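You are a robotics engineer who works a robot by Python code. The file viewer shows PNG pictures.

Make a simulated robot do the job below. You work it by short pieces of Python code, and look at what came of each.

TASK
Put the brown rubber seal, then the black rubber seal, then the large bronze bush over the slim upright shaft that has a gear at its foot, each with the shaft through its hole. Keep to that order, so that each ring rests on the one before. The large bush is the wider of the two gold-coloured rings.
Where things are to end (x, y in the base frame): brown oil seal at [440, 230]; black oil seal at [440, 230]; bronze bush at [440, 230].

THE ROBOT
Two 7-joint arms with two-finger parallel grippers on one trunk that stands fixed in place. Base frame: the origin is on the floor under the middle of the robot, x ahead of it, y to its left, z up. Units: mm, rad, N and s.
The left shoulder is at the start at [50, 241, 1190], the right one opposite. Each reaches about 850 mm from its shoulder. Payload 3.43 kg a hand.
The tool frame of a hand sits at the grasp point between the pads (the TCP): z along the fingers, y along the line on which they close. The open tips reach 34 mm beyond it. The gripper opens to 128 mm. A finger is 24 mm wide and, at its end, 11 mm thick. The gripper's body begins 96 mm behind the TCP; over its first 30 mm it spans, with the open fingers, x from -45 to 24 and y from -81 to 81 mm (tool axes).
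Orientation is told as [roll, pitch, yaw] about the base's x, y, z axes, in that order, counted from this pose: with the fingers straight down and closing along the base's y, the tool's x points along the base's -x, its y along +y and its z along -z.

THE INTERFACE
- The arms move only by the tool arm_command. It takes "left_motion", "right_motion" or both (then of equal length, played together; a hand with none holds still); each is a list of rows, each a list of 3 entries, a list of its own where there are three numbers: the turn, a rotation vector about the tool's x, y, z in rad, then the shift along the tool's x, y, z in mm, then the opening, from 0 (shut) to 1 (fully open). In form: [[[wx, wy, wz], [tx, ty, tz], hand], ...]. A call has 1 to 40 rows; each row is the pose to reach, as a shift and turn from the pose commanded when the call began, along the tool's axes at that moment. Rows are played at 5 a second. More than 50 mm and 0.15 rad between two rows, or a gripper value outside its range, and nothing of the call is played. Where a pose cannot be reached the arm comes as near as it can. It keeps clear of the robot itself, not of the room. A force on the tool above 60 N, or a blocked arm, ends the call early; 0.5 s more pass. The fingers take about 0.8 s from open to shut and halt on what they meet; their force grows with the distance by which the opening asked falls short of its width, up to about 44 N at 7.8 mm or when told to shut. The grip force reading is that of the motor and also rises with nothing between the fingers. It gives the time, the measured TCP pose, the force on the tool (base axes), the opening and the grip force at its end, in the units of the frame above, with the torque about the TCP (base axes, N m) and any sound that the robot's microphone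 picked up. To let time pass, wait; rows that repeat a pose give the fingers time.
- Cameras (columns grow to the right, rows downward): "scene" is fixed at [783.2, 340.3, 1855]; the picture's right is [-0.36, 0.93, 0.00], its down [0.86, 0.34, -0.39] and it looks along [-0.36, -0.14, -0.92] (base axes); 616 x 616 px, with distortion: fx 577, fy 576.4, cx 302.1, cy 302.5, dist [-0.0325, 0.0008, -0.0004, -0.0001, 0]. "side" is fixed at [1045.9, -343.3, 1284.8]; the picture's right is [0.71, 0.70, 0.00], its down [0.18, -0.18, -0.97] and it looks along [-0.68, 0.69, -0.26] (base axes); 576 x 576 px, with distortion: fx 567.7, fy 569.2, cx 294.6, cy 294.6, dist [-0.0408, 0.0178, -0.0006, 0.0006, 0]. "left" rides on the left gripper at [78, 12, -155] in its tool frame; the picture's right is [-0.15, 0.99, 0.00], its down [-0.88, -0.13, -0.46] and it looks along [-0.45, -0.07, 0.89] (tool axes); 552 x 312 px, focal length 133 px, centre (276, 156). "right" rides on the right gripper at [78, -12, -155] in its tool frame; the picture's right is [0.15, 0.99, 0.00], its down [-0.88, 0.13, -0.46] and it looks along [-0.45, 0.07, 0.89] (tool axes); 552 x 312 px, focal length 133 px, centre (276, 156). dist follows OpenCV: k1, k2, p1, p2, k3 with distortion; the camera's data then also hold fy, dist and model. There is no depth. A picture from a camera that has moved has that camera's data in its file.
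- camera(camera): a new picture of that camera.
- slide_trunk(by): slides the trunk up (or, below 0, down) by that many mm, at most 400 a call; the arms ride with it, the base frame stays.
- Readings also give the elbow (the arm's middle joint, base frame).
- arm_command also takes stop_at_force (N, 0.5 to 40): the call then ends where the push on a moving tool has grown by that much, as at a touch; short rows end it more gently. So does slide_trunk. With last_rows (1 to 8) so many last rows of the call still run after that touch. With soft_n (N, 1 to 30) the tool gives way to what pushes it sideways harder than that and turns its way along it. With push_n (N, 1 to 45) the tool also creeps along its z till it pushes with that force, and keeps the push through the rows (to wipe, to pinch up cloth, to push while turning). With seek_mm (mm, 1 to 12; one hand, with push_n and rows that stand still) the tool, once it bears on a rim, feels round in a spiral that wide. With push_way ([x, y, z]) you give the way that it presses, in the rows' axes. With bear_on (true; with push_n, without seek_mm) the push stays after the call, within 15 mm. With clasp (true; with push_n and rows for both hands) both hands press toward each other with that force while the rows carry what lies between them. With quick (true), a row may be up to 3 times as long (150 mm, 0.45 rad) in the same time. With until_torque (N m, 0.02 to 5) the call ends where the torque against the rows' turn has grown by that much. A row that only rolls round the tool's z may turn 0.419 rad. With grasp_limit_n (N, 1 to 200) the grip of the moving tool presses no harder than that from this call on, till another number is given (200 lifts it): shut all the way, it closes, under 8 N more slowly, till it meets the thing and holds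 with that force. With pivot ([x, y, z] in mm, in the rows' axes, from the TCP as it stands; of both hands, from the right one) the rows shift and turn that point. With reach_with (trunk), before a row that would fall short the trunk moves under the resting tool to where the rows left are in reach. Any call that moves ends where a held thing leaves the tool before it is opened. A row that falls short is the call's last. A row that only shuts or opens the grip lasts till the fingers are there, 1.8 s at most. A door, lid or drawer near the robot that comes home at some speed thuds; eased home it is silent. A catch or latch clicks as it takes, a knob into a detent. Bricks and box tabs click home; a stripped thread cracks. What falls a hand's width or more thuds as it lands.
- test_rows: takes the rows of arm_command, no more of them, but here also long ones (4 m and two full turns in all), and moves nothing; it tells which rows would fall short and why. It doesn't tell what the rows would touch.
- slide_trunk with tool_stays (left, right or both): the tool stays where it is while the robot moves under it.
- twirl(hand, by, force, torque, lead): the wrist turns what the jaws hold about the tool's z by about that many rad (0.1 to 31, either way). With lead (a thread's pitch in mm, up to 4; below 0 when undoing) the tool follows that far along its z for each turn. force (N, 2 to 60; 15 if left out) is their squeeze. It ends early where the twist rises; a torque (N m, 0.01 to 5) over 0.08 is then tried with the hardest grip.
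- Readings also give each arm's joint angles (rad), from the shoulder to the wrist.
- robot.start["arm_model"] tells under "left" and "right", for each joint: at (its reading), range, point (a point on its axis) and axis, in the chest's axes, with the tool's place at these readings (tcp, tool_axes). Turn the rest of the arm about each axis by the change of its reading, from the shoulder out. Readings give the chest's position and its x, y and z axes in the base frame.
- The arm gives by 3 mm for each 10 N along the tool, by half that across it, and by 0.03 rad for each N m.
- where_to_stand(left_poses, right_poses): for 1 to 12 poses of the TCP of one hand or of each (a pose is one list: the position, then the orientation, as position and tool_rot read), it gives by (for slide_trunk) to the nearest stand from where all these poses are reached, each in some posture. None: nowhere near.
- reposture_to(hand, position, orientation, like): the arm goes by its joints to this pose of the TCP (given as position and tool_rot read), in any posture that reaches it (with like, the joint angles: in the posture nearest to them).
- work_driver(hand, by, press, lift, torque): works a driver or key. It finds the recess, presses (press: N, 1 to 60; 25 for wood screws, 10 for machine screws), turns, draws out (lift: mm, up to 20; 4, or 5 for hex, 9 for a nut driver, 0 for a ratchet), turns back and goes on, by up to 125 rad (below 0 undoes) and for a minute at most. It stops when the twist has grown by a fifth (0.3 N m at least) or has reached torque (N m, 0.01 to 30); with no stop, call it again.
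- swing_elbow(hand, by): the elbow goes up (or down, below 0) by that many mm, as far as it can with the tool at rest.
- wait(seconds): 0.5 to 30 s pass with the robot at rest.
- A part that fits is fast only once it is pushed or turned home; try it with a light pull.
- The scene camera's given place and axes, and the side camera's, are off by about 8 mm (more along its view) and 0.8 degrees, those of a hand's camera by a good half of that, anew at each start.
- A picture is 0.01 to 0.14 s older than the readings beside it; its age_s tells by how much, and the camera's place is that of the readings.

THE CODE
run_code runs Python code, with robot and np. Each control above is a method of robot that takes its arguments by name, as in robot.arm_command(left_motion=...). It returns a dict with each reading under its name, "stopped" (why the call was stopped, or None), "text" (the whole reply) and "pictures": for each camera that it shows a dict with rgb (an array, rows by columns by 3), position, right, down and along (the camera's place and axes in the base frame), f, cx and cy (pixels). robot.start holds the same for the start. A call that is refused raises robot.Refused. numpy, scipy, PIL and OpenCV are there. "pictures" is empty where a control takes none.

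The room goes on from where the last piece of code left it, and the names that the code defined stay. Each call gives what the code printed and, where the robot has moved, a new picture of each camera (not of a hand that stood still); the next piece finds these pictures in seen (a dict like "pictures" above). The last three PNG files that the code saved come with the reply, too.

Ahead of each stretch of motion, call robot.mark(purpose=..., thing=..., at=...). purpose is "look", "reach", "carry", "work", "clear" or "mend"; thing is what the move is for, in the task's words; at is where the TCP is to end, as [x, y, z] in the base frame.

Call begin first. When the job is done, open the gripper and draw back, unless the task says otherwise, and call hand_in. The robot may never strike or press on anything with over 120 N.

Request:
begin()

```text
The code runs in /workdir/runs/start0.
t: 0.0
left_position: [343.5, 320.8, 1256.8]
left_tool_rot: [0.002, 0.0, 0.002]
left_wrist_force: [0.0, 0.2, 0.1]
left_moment: [0.03, -0.04, 0.02]
left_finger_gap: 127.8
left_grasp_force: 0.0
left_joint angles: [-0.12, 2.316, 0.648, 1.717, -0.74, 1.813, -2.585]
left_elbow: [90.5, 459.5, 1407.1]
right_position: [372.1, -0.0, 1165.1]
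right_tool_rot: [-0.001, 0.001, 0.0]
right_wrist_force: [-0.7, 0.7, 0.4]
right_moment: [0.02, 0.0, 0.0]
right_finger_gap: 128.1
right_grasp_force: 0.0
right_joint angles: [1.976, 0.206, -1.358, 1.593, -1.152, 1.838, -1.653]
right_elbow: [332.1, -281.3, 1315.6]
trunk travel left (down, up): [-361.0, 40.0]
chest position: [-0.4, -0.2, 1189.5]
chest axes: [[1.0, 0.0004, 0.0], [-0.0004, 1.0, 0.0], [0.0, 0.0, 1.0]]
at 0 s; pictures: scene, right, left, side
```

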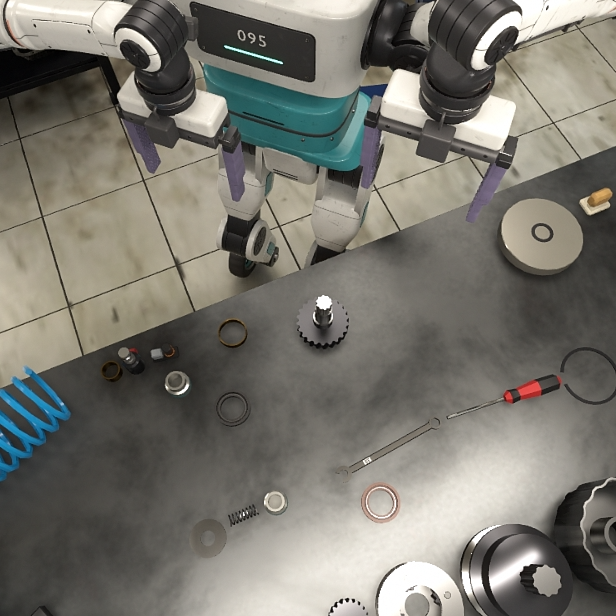

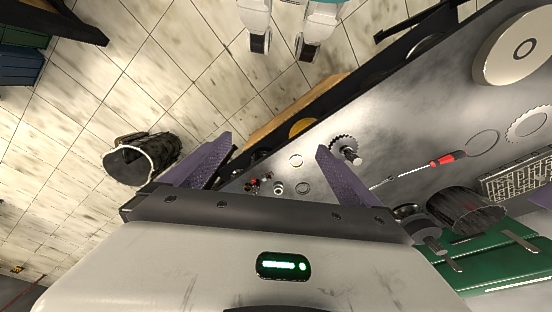

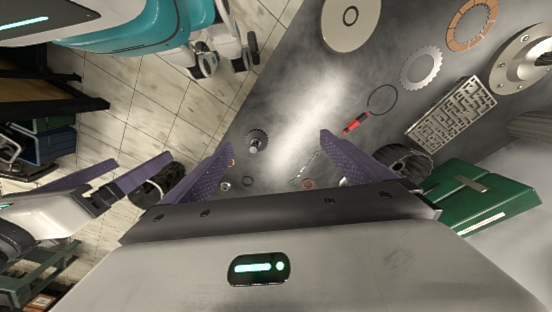

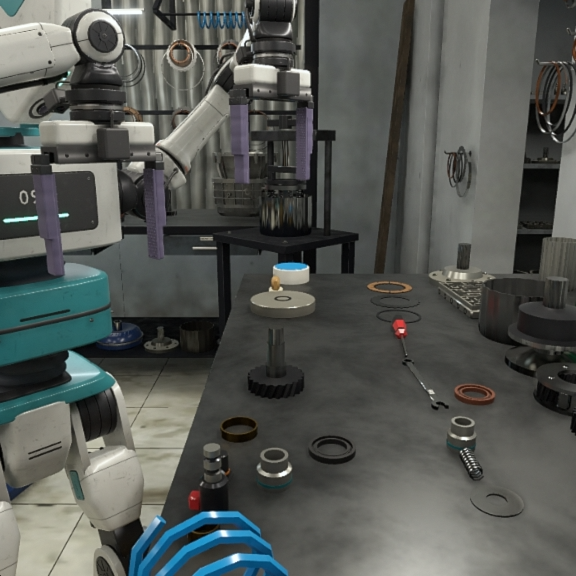

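```python
import cv2, json
from PIL import Image
S=robot.start
print(S.keys())
for k,v in S['pictures'].items():
    print(k,{a:(b if a!='rgb' else b.shape) for a,b in v.items()})
print(S['arm_model'])
def crop(p,x0,y0,x1,y1,s,name,gamma=1.0):
    im=p['rgb'][y0:y1,x0:x1]
    im=(255*(im/255.)**gamma).astype(np.uint8)
    im=cv2.resize(im,None,fx=s,fy=s,interpolation=cv2.INTER_CUBIC)
    Image.fromarray(im).save(name)
P=S['pictures']
crop(P['scene'],80,270,420,570,3,'a.png',0.8)
crop(P['side'],180,310,540,530,3,'b.png',0.7)
```

```text
dict_keys(['stopped', 'text', 't', 'left_position', 'left_tool_rot', 'left_wrist_force', 'left_moment', 'left_finger_gap', 'left_grasp_force', 'left_joint angles', 'left_elbow', 'right_position', 'right_tool_rot', 'right_wrist_force', 'right_moment', 'right_finger_gap', 'right_grasp_force', 'right_joint angles', 'right_elbow', 'trunk travel left (down, up)', 'chest position', 'chest axes', 'pictures', 'arm_model'])
scene {'position': array([ 783.2,  340.3, 1855. ]), 'right': array([-0.3642,  0.9313,  0.    ]), 'down': array([ 0.8568,  0.3351, -0.3919]), 'along': array([-0.365 , -0.1427, -0.92  ]), 'f': 577.0, 'cx': 302.1, 'cy': 302.5, 'fy': 576.4, 'dist': array([-0.0325,  0.0008, -0.0004, -0.0001,  0.    ]), 'model': 'radial', 'age_s': 0.105, 'rgb': (616, 616, 3)}
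right {'position': array([ 295.8,  -12.2, 1320.5]), 'right': array([-1.461e-01,  9.892e-01, -6.000e-04]), 'down': array([0.8801, 0.1302, 0.4566]), 'along': array([ 0.4518,  0.0662, -0.8896]), 'f': 133.2, 'cx': 276.0, 'cy': 156.0, 'age_s': 0.095, 'rgb': (312, 552, 3)}
left {'position': array([ 265.8,  332.8, 1411.2]), 'right': array([ 1.450e-01,  9.895e-01, -2.000e-04]), 'down': array([ 0.88  , -0.1289,  0.4572]), 'along': array([ 0.4523, -0.0665, -0.8894]), 'f': 133.2, 'cx': 276.0, 'cy': 156.0, 'age_s': 0.086, 'rgb': (312, 552, 3)}
side {'position': array([1045.9, -343.3, 1284.8]), 'right': array([0.7113, 0.7029, 0.    ]), 'down': array([ 0.1794, -0.1816, -0.9669]), 'along': array([-0.6796,  0.6878, -0.2552]), 'f': 567.7, 'cx': 294.6, 'cy': 294.6, 'fy': 569.2, 'dist': array([-0.0408,  0.0178, -0.0006,  0.0006,  0.    ]), 'model': 'radial', 'age_s': 0.09, 'rgb': (576, 576, 3)}
{'left': {'at': [-0.12095, 2.31658, 0.64699, 1.71793, -0.74002, 1.81392, -2.58501], 'range': [[-1.15192, 2.96706], [-0.40143, 2.56563], [-2.56563, 2.56563], [0.03491, 2.51327], [-2.86234, 2.86234], [-2.00713, 2.00713], [-3.00197, 3.00197]], 'point': [[50.0, 176.8, 0.0], [50.0, 241.2, 0.0], [57.6, 309.5, 62.6], [92.3, 460.7, 215.7], [175.5, 424.8, 253.1], [343.7, 320.3, 302.3], [343.7, 320.3, 247.3]], 'axis': [[0.0, -1.0, 0.0], [0.9927, 0.0, -0.1206], [-0.0819, -0.7346, -0.6736], [0.5277, 0.5414, -0.6545], [-0.8243, 0.5123, -0.2408], [0.5279, 0.8493, -0.0001], [-0.0001, 0.0002, 1.0]], 'slides': [False, False, False, False, False, False, False], 'tcp': [343.7, 320.3, 66.3], 'tool_axes': [[-1.0, -0.0005, -0.0001], [-0.0005, 1.0, -0.0002], [0.0001, -0.0002, -1.0]]}, 'right': {'at': [1.97659, 0.20525, -1.35804, 1.59401, -1.15174, 1.83696, -1.65283], 'range': [[-1.15192, 2.96706], [-0.40143, 2.56563], [-2.56563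, 2.56563], [0.03491, 2.51327], [-2.86234, 2.86234], [-2.00713, 2.00713], [-3.00197, 3.00197]], 'point': [[50.0, -176.7, 0.0], [50.0, -241.1, 0.0], [133.7, -260.1, 35.9], [330.9, -285.2, 125.2], [356.5, -196.5, 158.4], [372.5, -0.4, 212.1], [372.5, -0.4, 157.1]], 'axis': [[0.0, -1.0, 0.0], [0.3947, 0.0, -0.9188], [0.8995, -0.2038, 0.3864], [-0.4253, -0.2067, 0.8811], [0.0788, 0.9614, 0.2636], [-0.9967, 0.0817, -0.0001], [0.0001, 0.0005, -1.0]], 'slides': [False, False, False, False, False, False, False], 'tcp': [372.6, -0.3, -23.9], 'tool_axes': [[-1.0, -0.0003, -0.0001], [-0.0003, 1.0, 0.0005], [0.0001, 0.0005, -1.0]]}}
at 0 s; pictures: a.png, b.png
```

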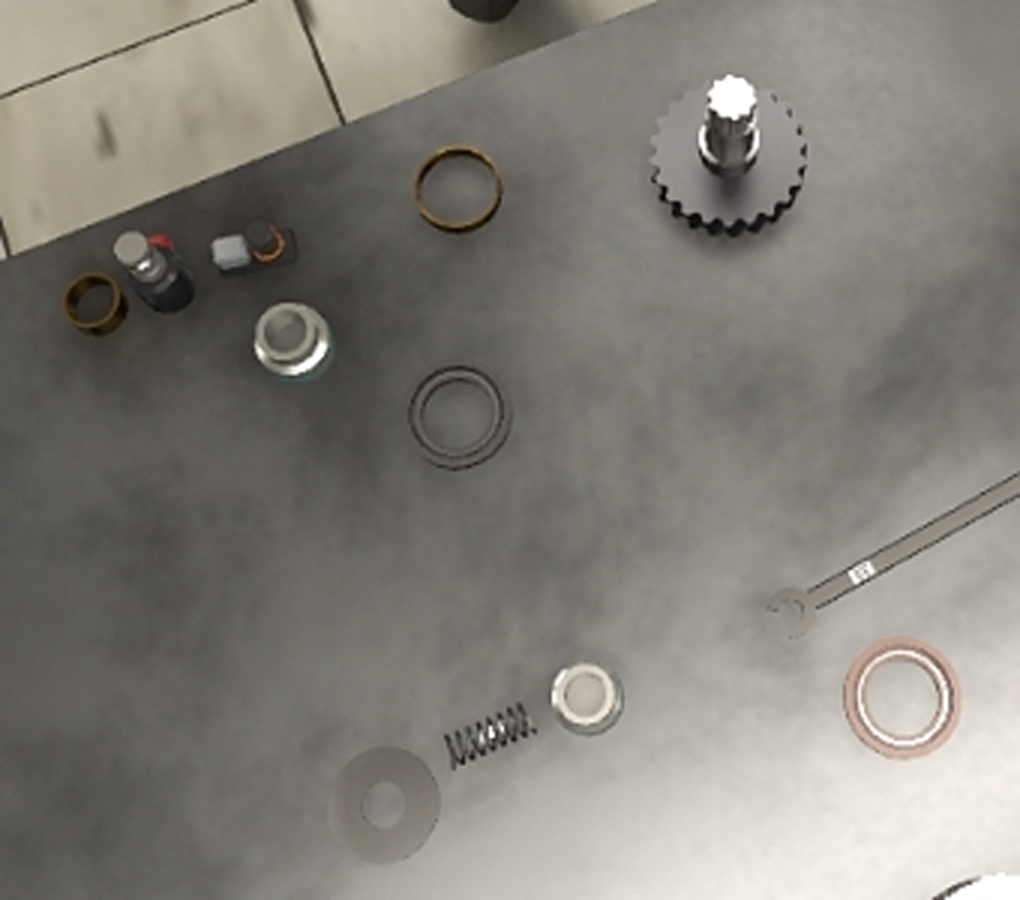

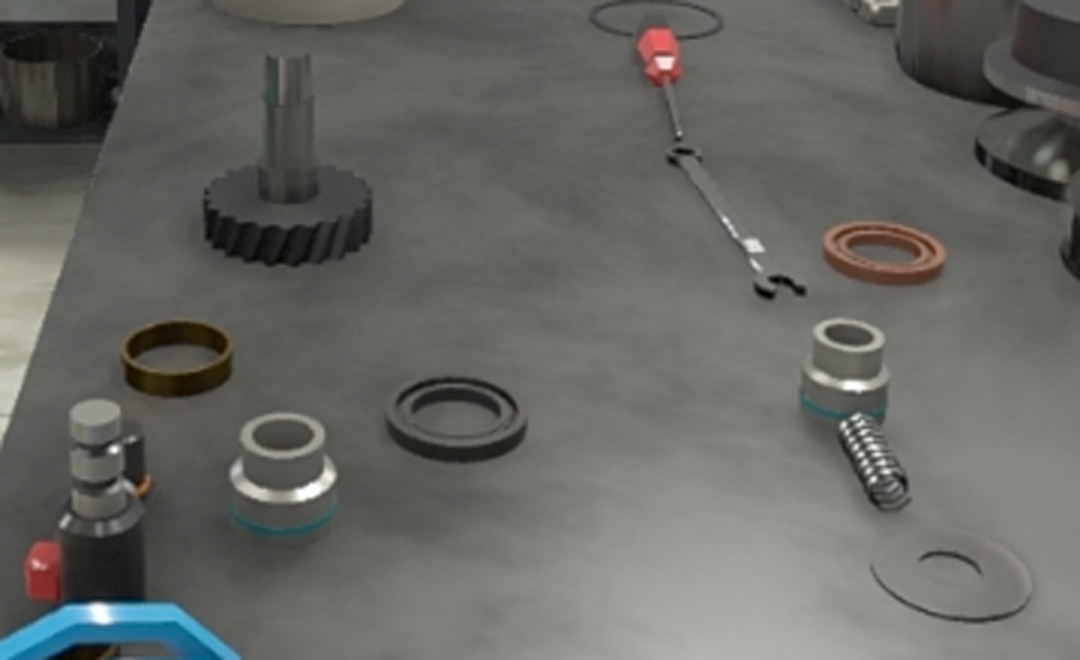

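```python
from scipy.spatial.transform import Rotation as Rot
from scipy.optimize import least_squares
np.set_printoptions(precision=2,suppress=True,linewidth=150)
def camR(p):
    R=np.array([p['right'],p['down'],p['along']],float)
    u,s,vt=np.linalg.svd(R); return u@vt
def K(p): return np.array([[p['f'],0,p['cx']],[0,p.get('fy',p['f']),p['cy']],[0,0,1.]])
def D(p): return np.array(p.get('dist',np.zeros(5)),float)
def ray(p,uv):
    n=cv2.undistortPoints(np.array([[uv]],float),K(p),D(p))[0,0]
    d=camR(p).T@np.array([n[0],n[1],1.]); return np.array(p['position'],float),d/np.linalg.norm(d)
def proj(p,X):
    X=np.atleast_2d(np.array(X,float)); Xc=(X-p['position'])@camR(p).T
    return cv2.projectPoints(Xc,np.zeros(3),np.zeros(3),K(p),D(p))[0][:,0]
def onz(p,uv,z):
    o,d=ray(p,uv); return o+d*(z-o[2])/d[2]
def tri(obs):
    A=np.zeros((3,3));b=np.zeros(3);rs=[ray(p,uv) for p,uv in obs]
    for o,d in rs:
        M=np.eye(3)-np.outer(d,d);A+=M;b+=M@o
    X=np.linalg.solve(A,b)
    return X,np.array([np.linalg.norm(np.cross(X-o,d)) for o,d in rs])
sc=lambda x,y:(80+(x+.5)/3-.5,270+(y+.5)/3-.5)
sd=lambda x,y:(180+(x+.5)/3-.5,310+(y+.5)/3-.5)
for n,a,b in [('shaft top',(731,97),(288,54)),('gear top',(728,152),(288,195)),('bush',(458,187),(177,348)),('black',(459,415),(456,410)),('brown',(902,697),(884,247)),('fit1',(286,330),(283,435)),('fit2',(586,693),(849,334)),('washer',(384,804),(950,572))]:
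    print(n,*tri([(P['scene'],sc(*a)),(P['side'],sd(*b))]))
crop(P['right'],220,110,420,220,5,'a.png',0.8)
crop(P['left'],190,110,390,220,5,'b.png',0.8)
crop(P['side'],235,315,320,405,10,'c.png',0.7)
```

```text
shaft top [ 431.89  238.73 1007.37] [2.14 2.14]
gear top [431.27 239.35 927.8 ] [2.91 2.91]
bush [504.31 100.59 916.59] [2.81 2.81]
black [624.66 154.56 911.91] [3.04 3.04]
brown [677.5  429.07 915.12] [2.15 2.15]
fit1 [622.36  54.16 941.49] [1.87 1.87]
fit2 [736.92 278.38 942.99] [1.5 1.5]
washer [823.43 200.8  906.23] [1.08 1.08]
at 0 s; pictures: a.png, b.png, c.png
```

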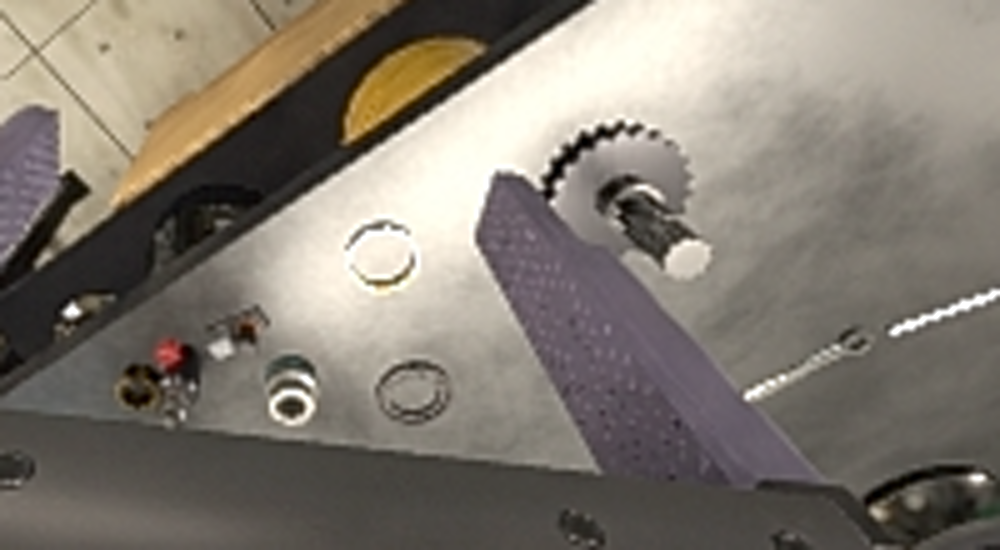

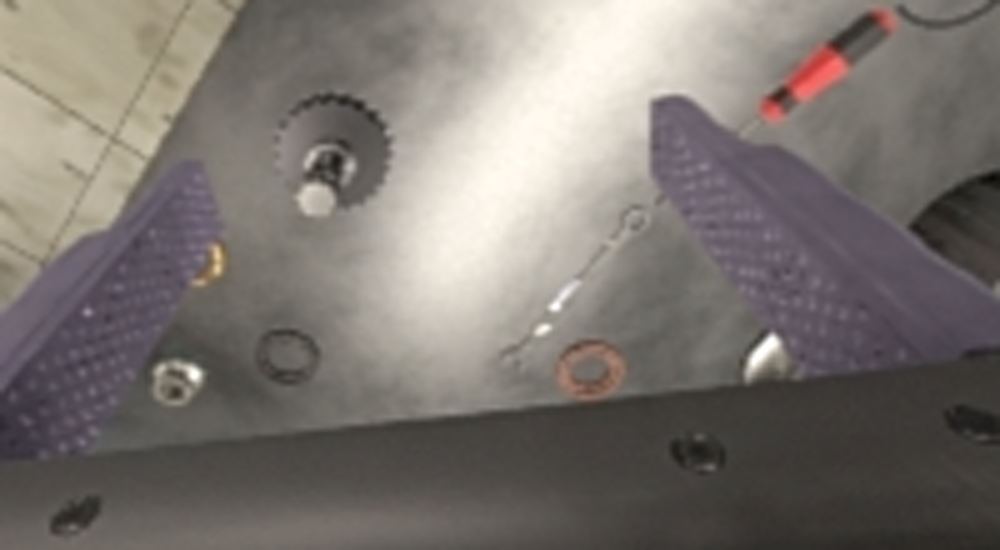

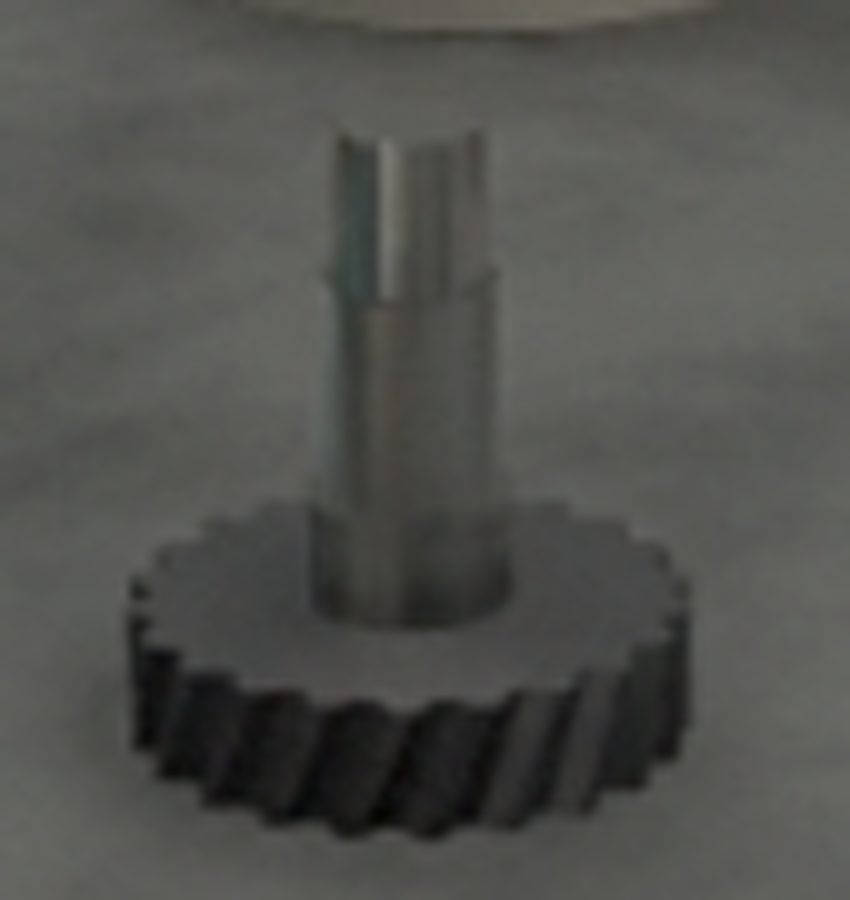

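```python
def avg(cam,n=6):
    ims=[]
    for i in range(n):
        r=robot.camera(camera=cam); p=dict(r['pictures'][cam]); ims.append(p['rgb'].astype(float))
    p['rgb']=np.mean(ims,0); return p
A0={c:avg(c) for c in ['scene','side','left','right']}
crop(A0['scene'],100,60,540,240,3,'a.png',0.8)
crop(A0['side'],10,50,330,290,4,'b.png',0.7)
crop(A0['left'],100,90,460,260,4,'c.png',0.8)
for pitch in [0,-0.15,-0.25,-0.3,-0.35,-0.4]:
    print(pitch,robot.where_to_stand(left_poses=[[682,424,940,0,pitch,0.28]])['text'])
print(robot.where_to_stand(left_poses=[[630,150,940,0,0,0],[510,95,940,0,0,0],[440,230,965,0,0,0],[440,230,1080,0,0,0]])['text'])
```

```text
0 by: None
-0.15 by: None
-0.25 by: None
-0.3 by: None
-0.35 by: 0.0
-0.4 by: 0.0
by: None
at 0 s; pictures: scene, side, a.png, b.png, c.png
```

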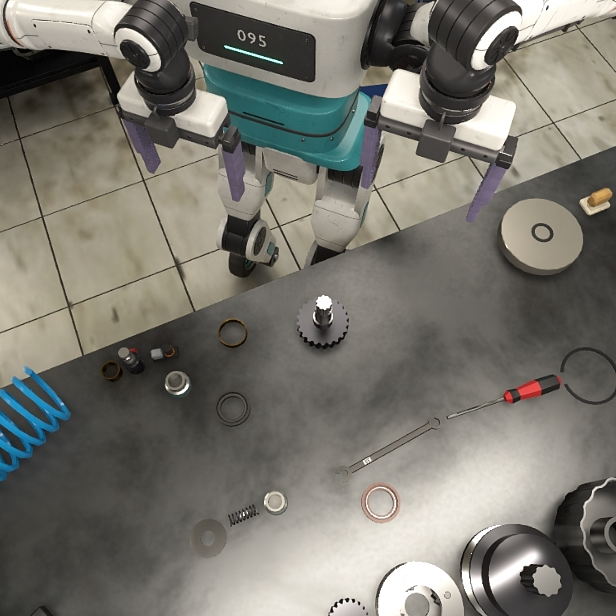

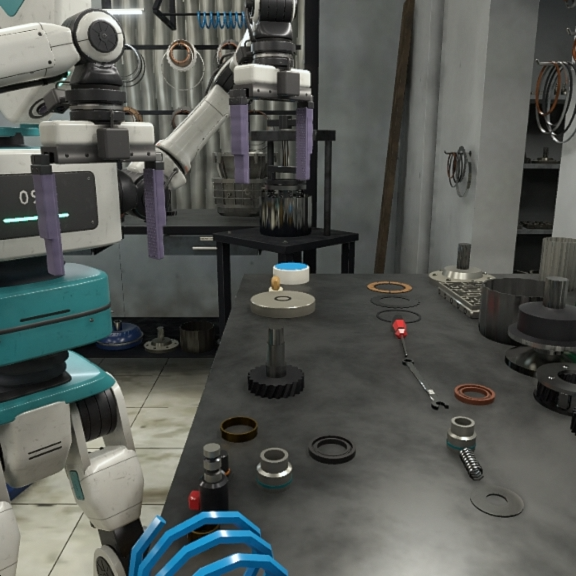

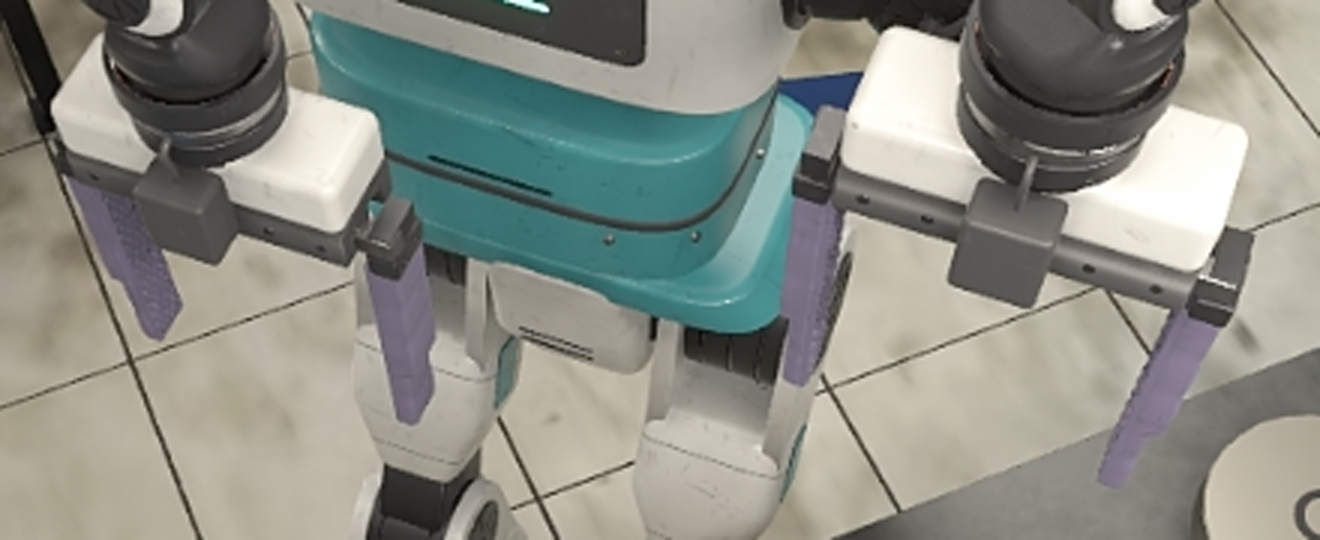

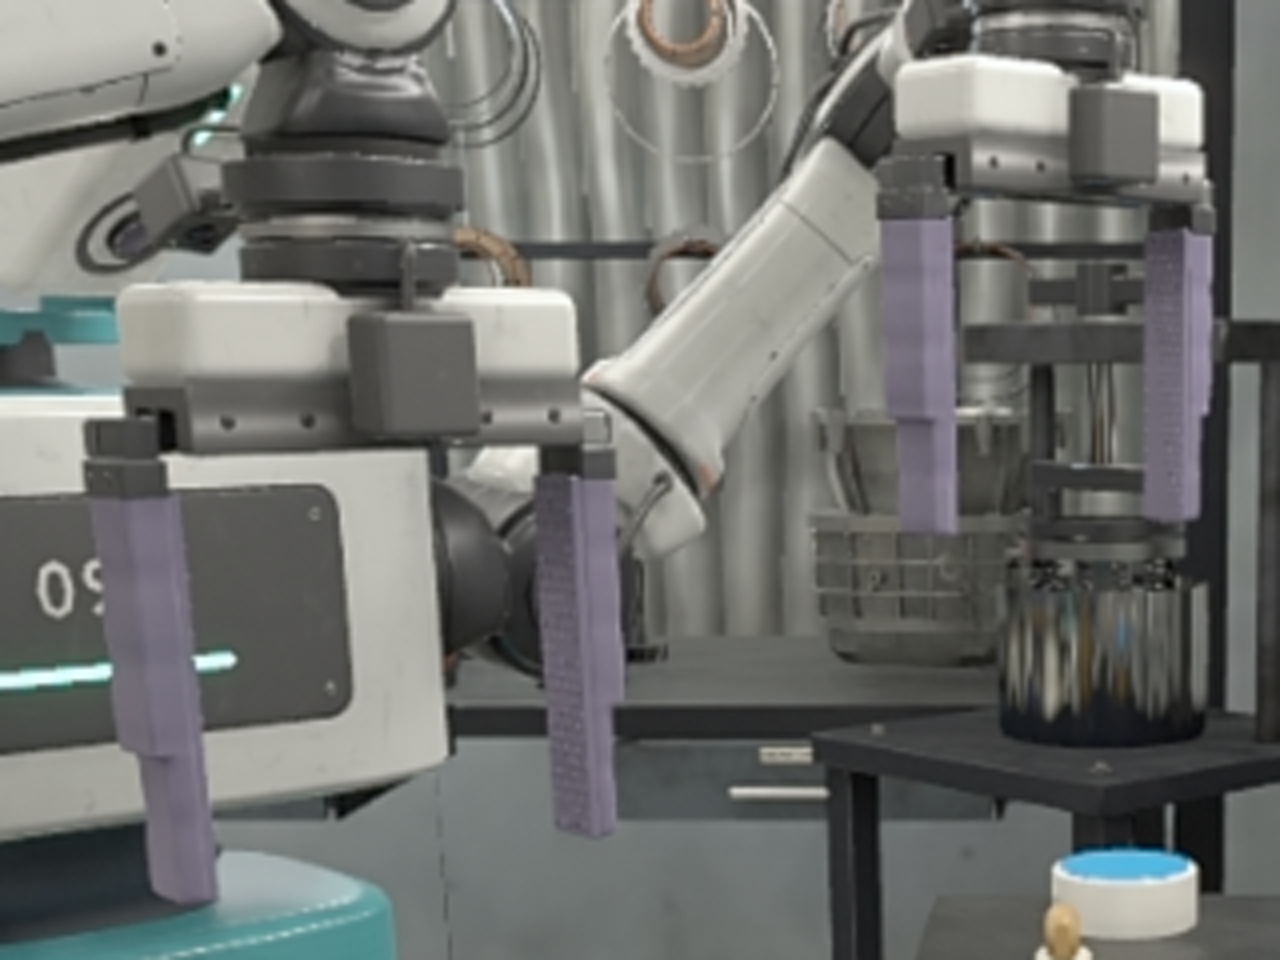

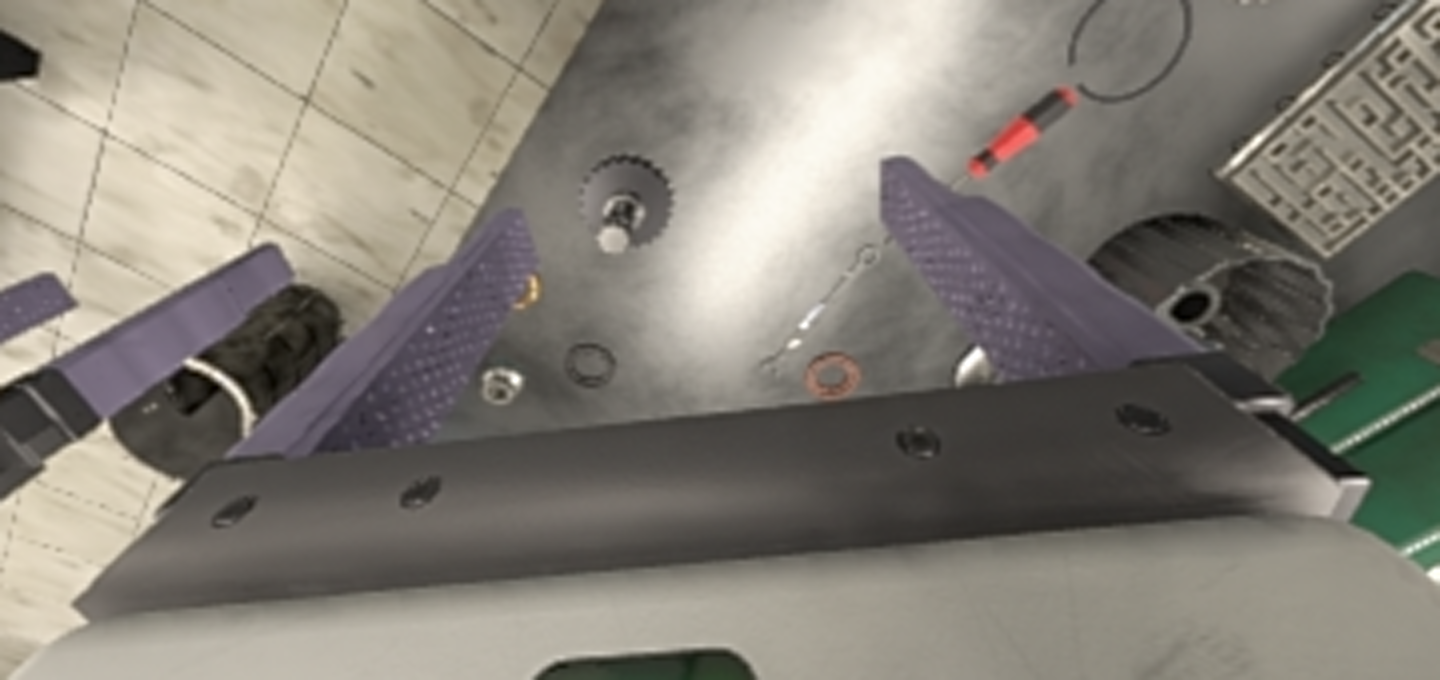

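```python
R0=np.diag([-1.,1,-1])
def toolR(rpy): return Rot.from_euler('xyz',rpy).as_matrix()@R0
def tips(r,h,w=12):
    R=toolR(r[h+'_tool_rot']);t=np.array(r[h+'_position']);g=r[h+'_finger_gap']/2
    return np.array([t+R@np.array([x,s*y,34]) for s in(-1,1) for x,y in[(-w,g),(w,g),(w,g+11),(-w,g+11)]])
def tile(p,c,half=15,s=12,pts=None,gamma=.75,label='',stretch=False):
    x0=int(round(c[0]))-half;y0=int(round(c[1]))-half
    im=np.pad(p['rgb'],((100,100),(100,100),(0,0)))[y0+100:y0+100+2*half,x0+100:x0+100+2*half].astype(np.float32)
    if stretch:
        lo,hi=np.percentile(im,[0.5,99.5]);im=np.clip((im-lo)/(hi-lo),0,1)*255
    im=cv2.resize((255*(im/255.)**gamma).astype(np.float32),None,fx=s,fy=s,interpolation=cv2.INTER_CUBIC).clip(0,255).astype(np.uint8).copy()
    if pts is not None:
        for u,v in pts: cv2.circle(im,(int(round((u-x0+.5)*s-.5)),int(round((v-y0+.5)*s-.5))),1 if len(pts)>20 else 2,(0,255,0),-1)
    cv2.putText(im,f'{label} {x0},{y0}',(3,14),0,.5,(255,255,0),1)
    return im
def sheet(ts,n,name):
    while len(ts)%n: ts=ts+[np.zeros_like(ts[0])]
    Image.fromarray(np.vstack([np.hstack(ts[i:i+n]) for i in range(0,len(ts),n)])).save(name)
ts=[]
for c in['scene','side','left']:
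    for h in['right','left']:
        T=tips(S,h)
        for k in(0,4):
            uv=proj(A0[c],T[k:k+4]); ts.append(tile(A0[c],uv.mean(0),pts=uv,label=c+' '+h+str(k)))
sheet(ts,4,'a.png')
for pitch in [0,-0.1,-0.15,-0.2]:
    print(pitch,robot.where_to_stand(left_poses=[[630,150,940,0,pitch,-0.15]])['text'])
```

```text
0 by: None
-0.1 by: 0.0
-0.15 by: 0.0
-0.2 by: 0.0
at 0 s; pictures: scene, side, a.png
```

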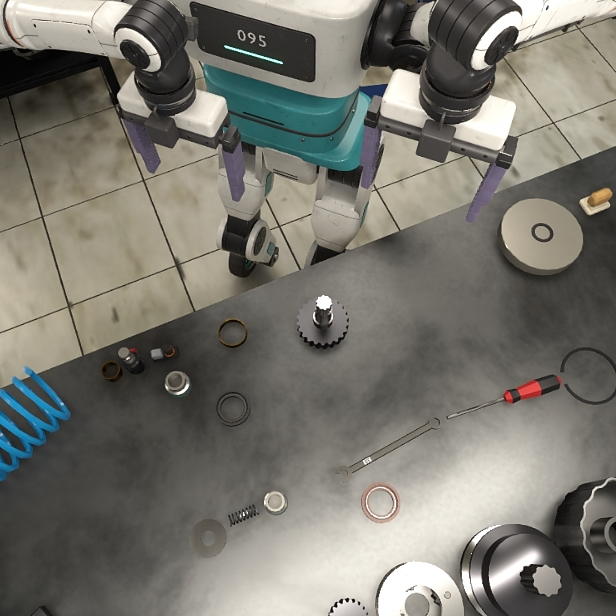

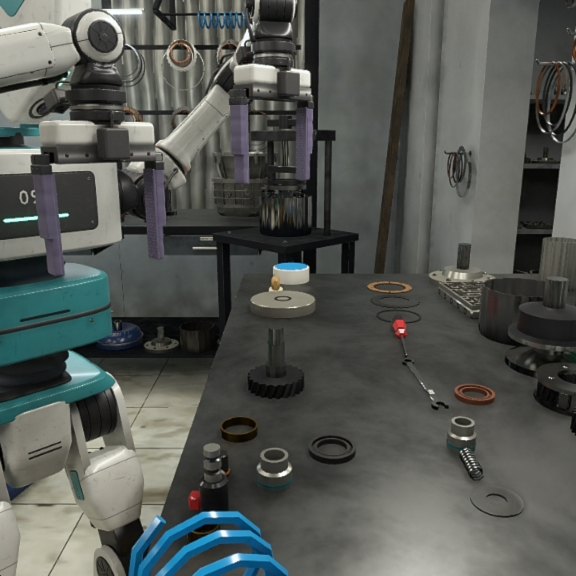

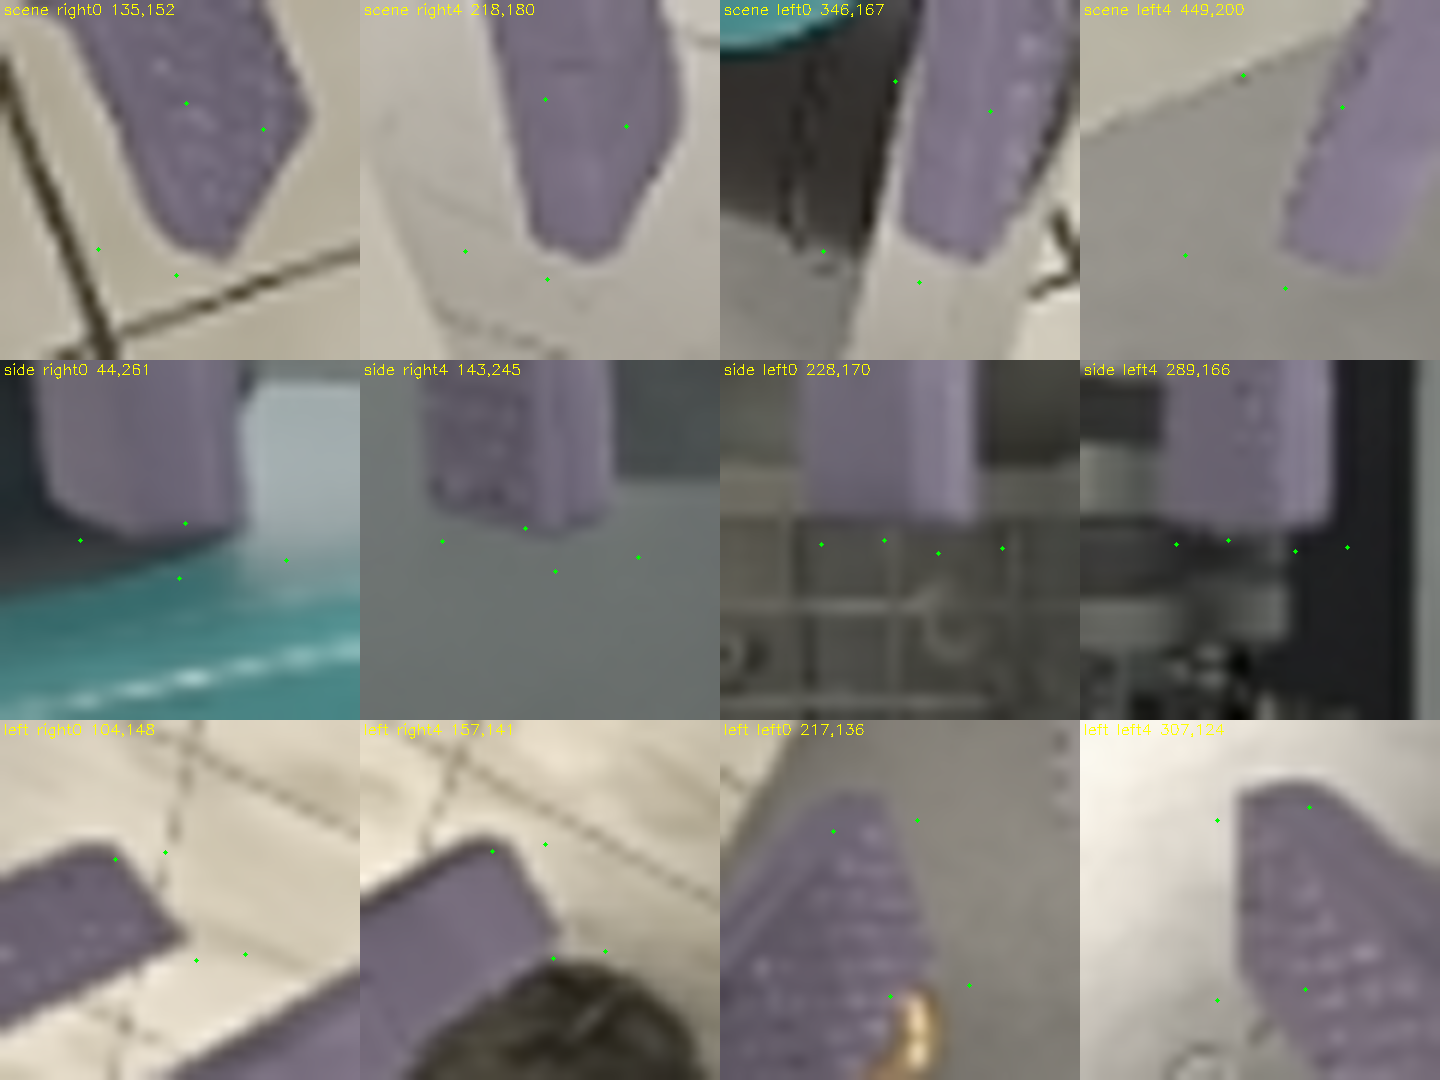

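```python
G={'top':(432,238.7,1007.4),'bush':(504.3,100.6,916.6),'black':(624.7,154.6,912),'brown':(677.5,429,915),'fit1':(622.4,54.2,941.5)}
G['oring']=tri([(P['scene'],(541.5,232)),(P['side'],(282.5,298))])[0]
G['snap']=tri([(P['scene'],(589.5,375)),(P['side'],(398.5,316))])[0]
G['fit2']=(737,278.4,943)
print(G)
for c,nm in [('scene','a.png'),('side','b.png')]:
    sheet([tile(A0[c],proj(A0[c],X)[0],half=30,s=6,label=c+' '+n,stretch=True,gamma=.9) for n,X in G.items()],4,nm)
ts=[]
for c in['left','right']:
    ts+=[tile(A0[c],proj(A0[c],X)[0],half=20,s=9,label=c+' '+n,stretch=True,gamma=.9) for n,X in G.items() if n not in(['fit2','bush'] if c=='left' else ['fit2','brown'])]
T=tips(S,'right')
for k in(0,4):
    uv=proj(A0['right'],T[k:k+4]); ts.append(tile(A0['right'],uv.mean(0),half=20,s=9,pts=uv,label='r'+str(k)))
sheet(ts,4,'c.png')
```

```text
{'top': (432, 238.7, 1007.4), 'bush': (504.3, 100.6, 916.6), 'black': (624.7, 154.6, 912), 'brown': (677.5, 429, 915), 'fit1': (622.4, 54.2, 941.5), 'oring': array([123.22, 554.63, 935.39]), 'snap': array([352.21, 697.54, 909.85]), 'fit2': (737, 278.4, 943)}
at 0 s; pictures: a.png, b.png, c.png
```

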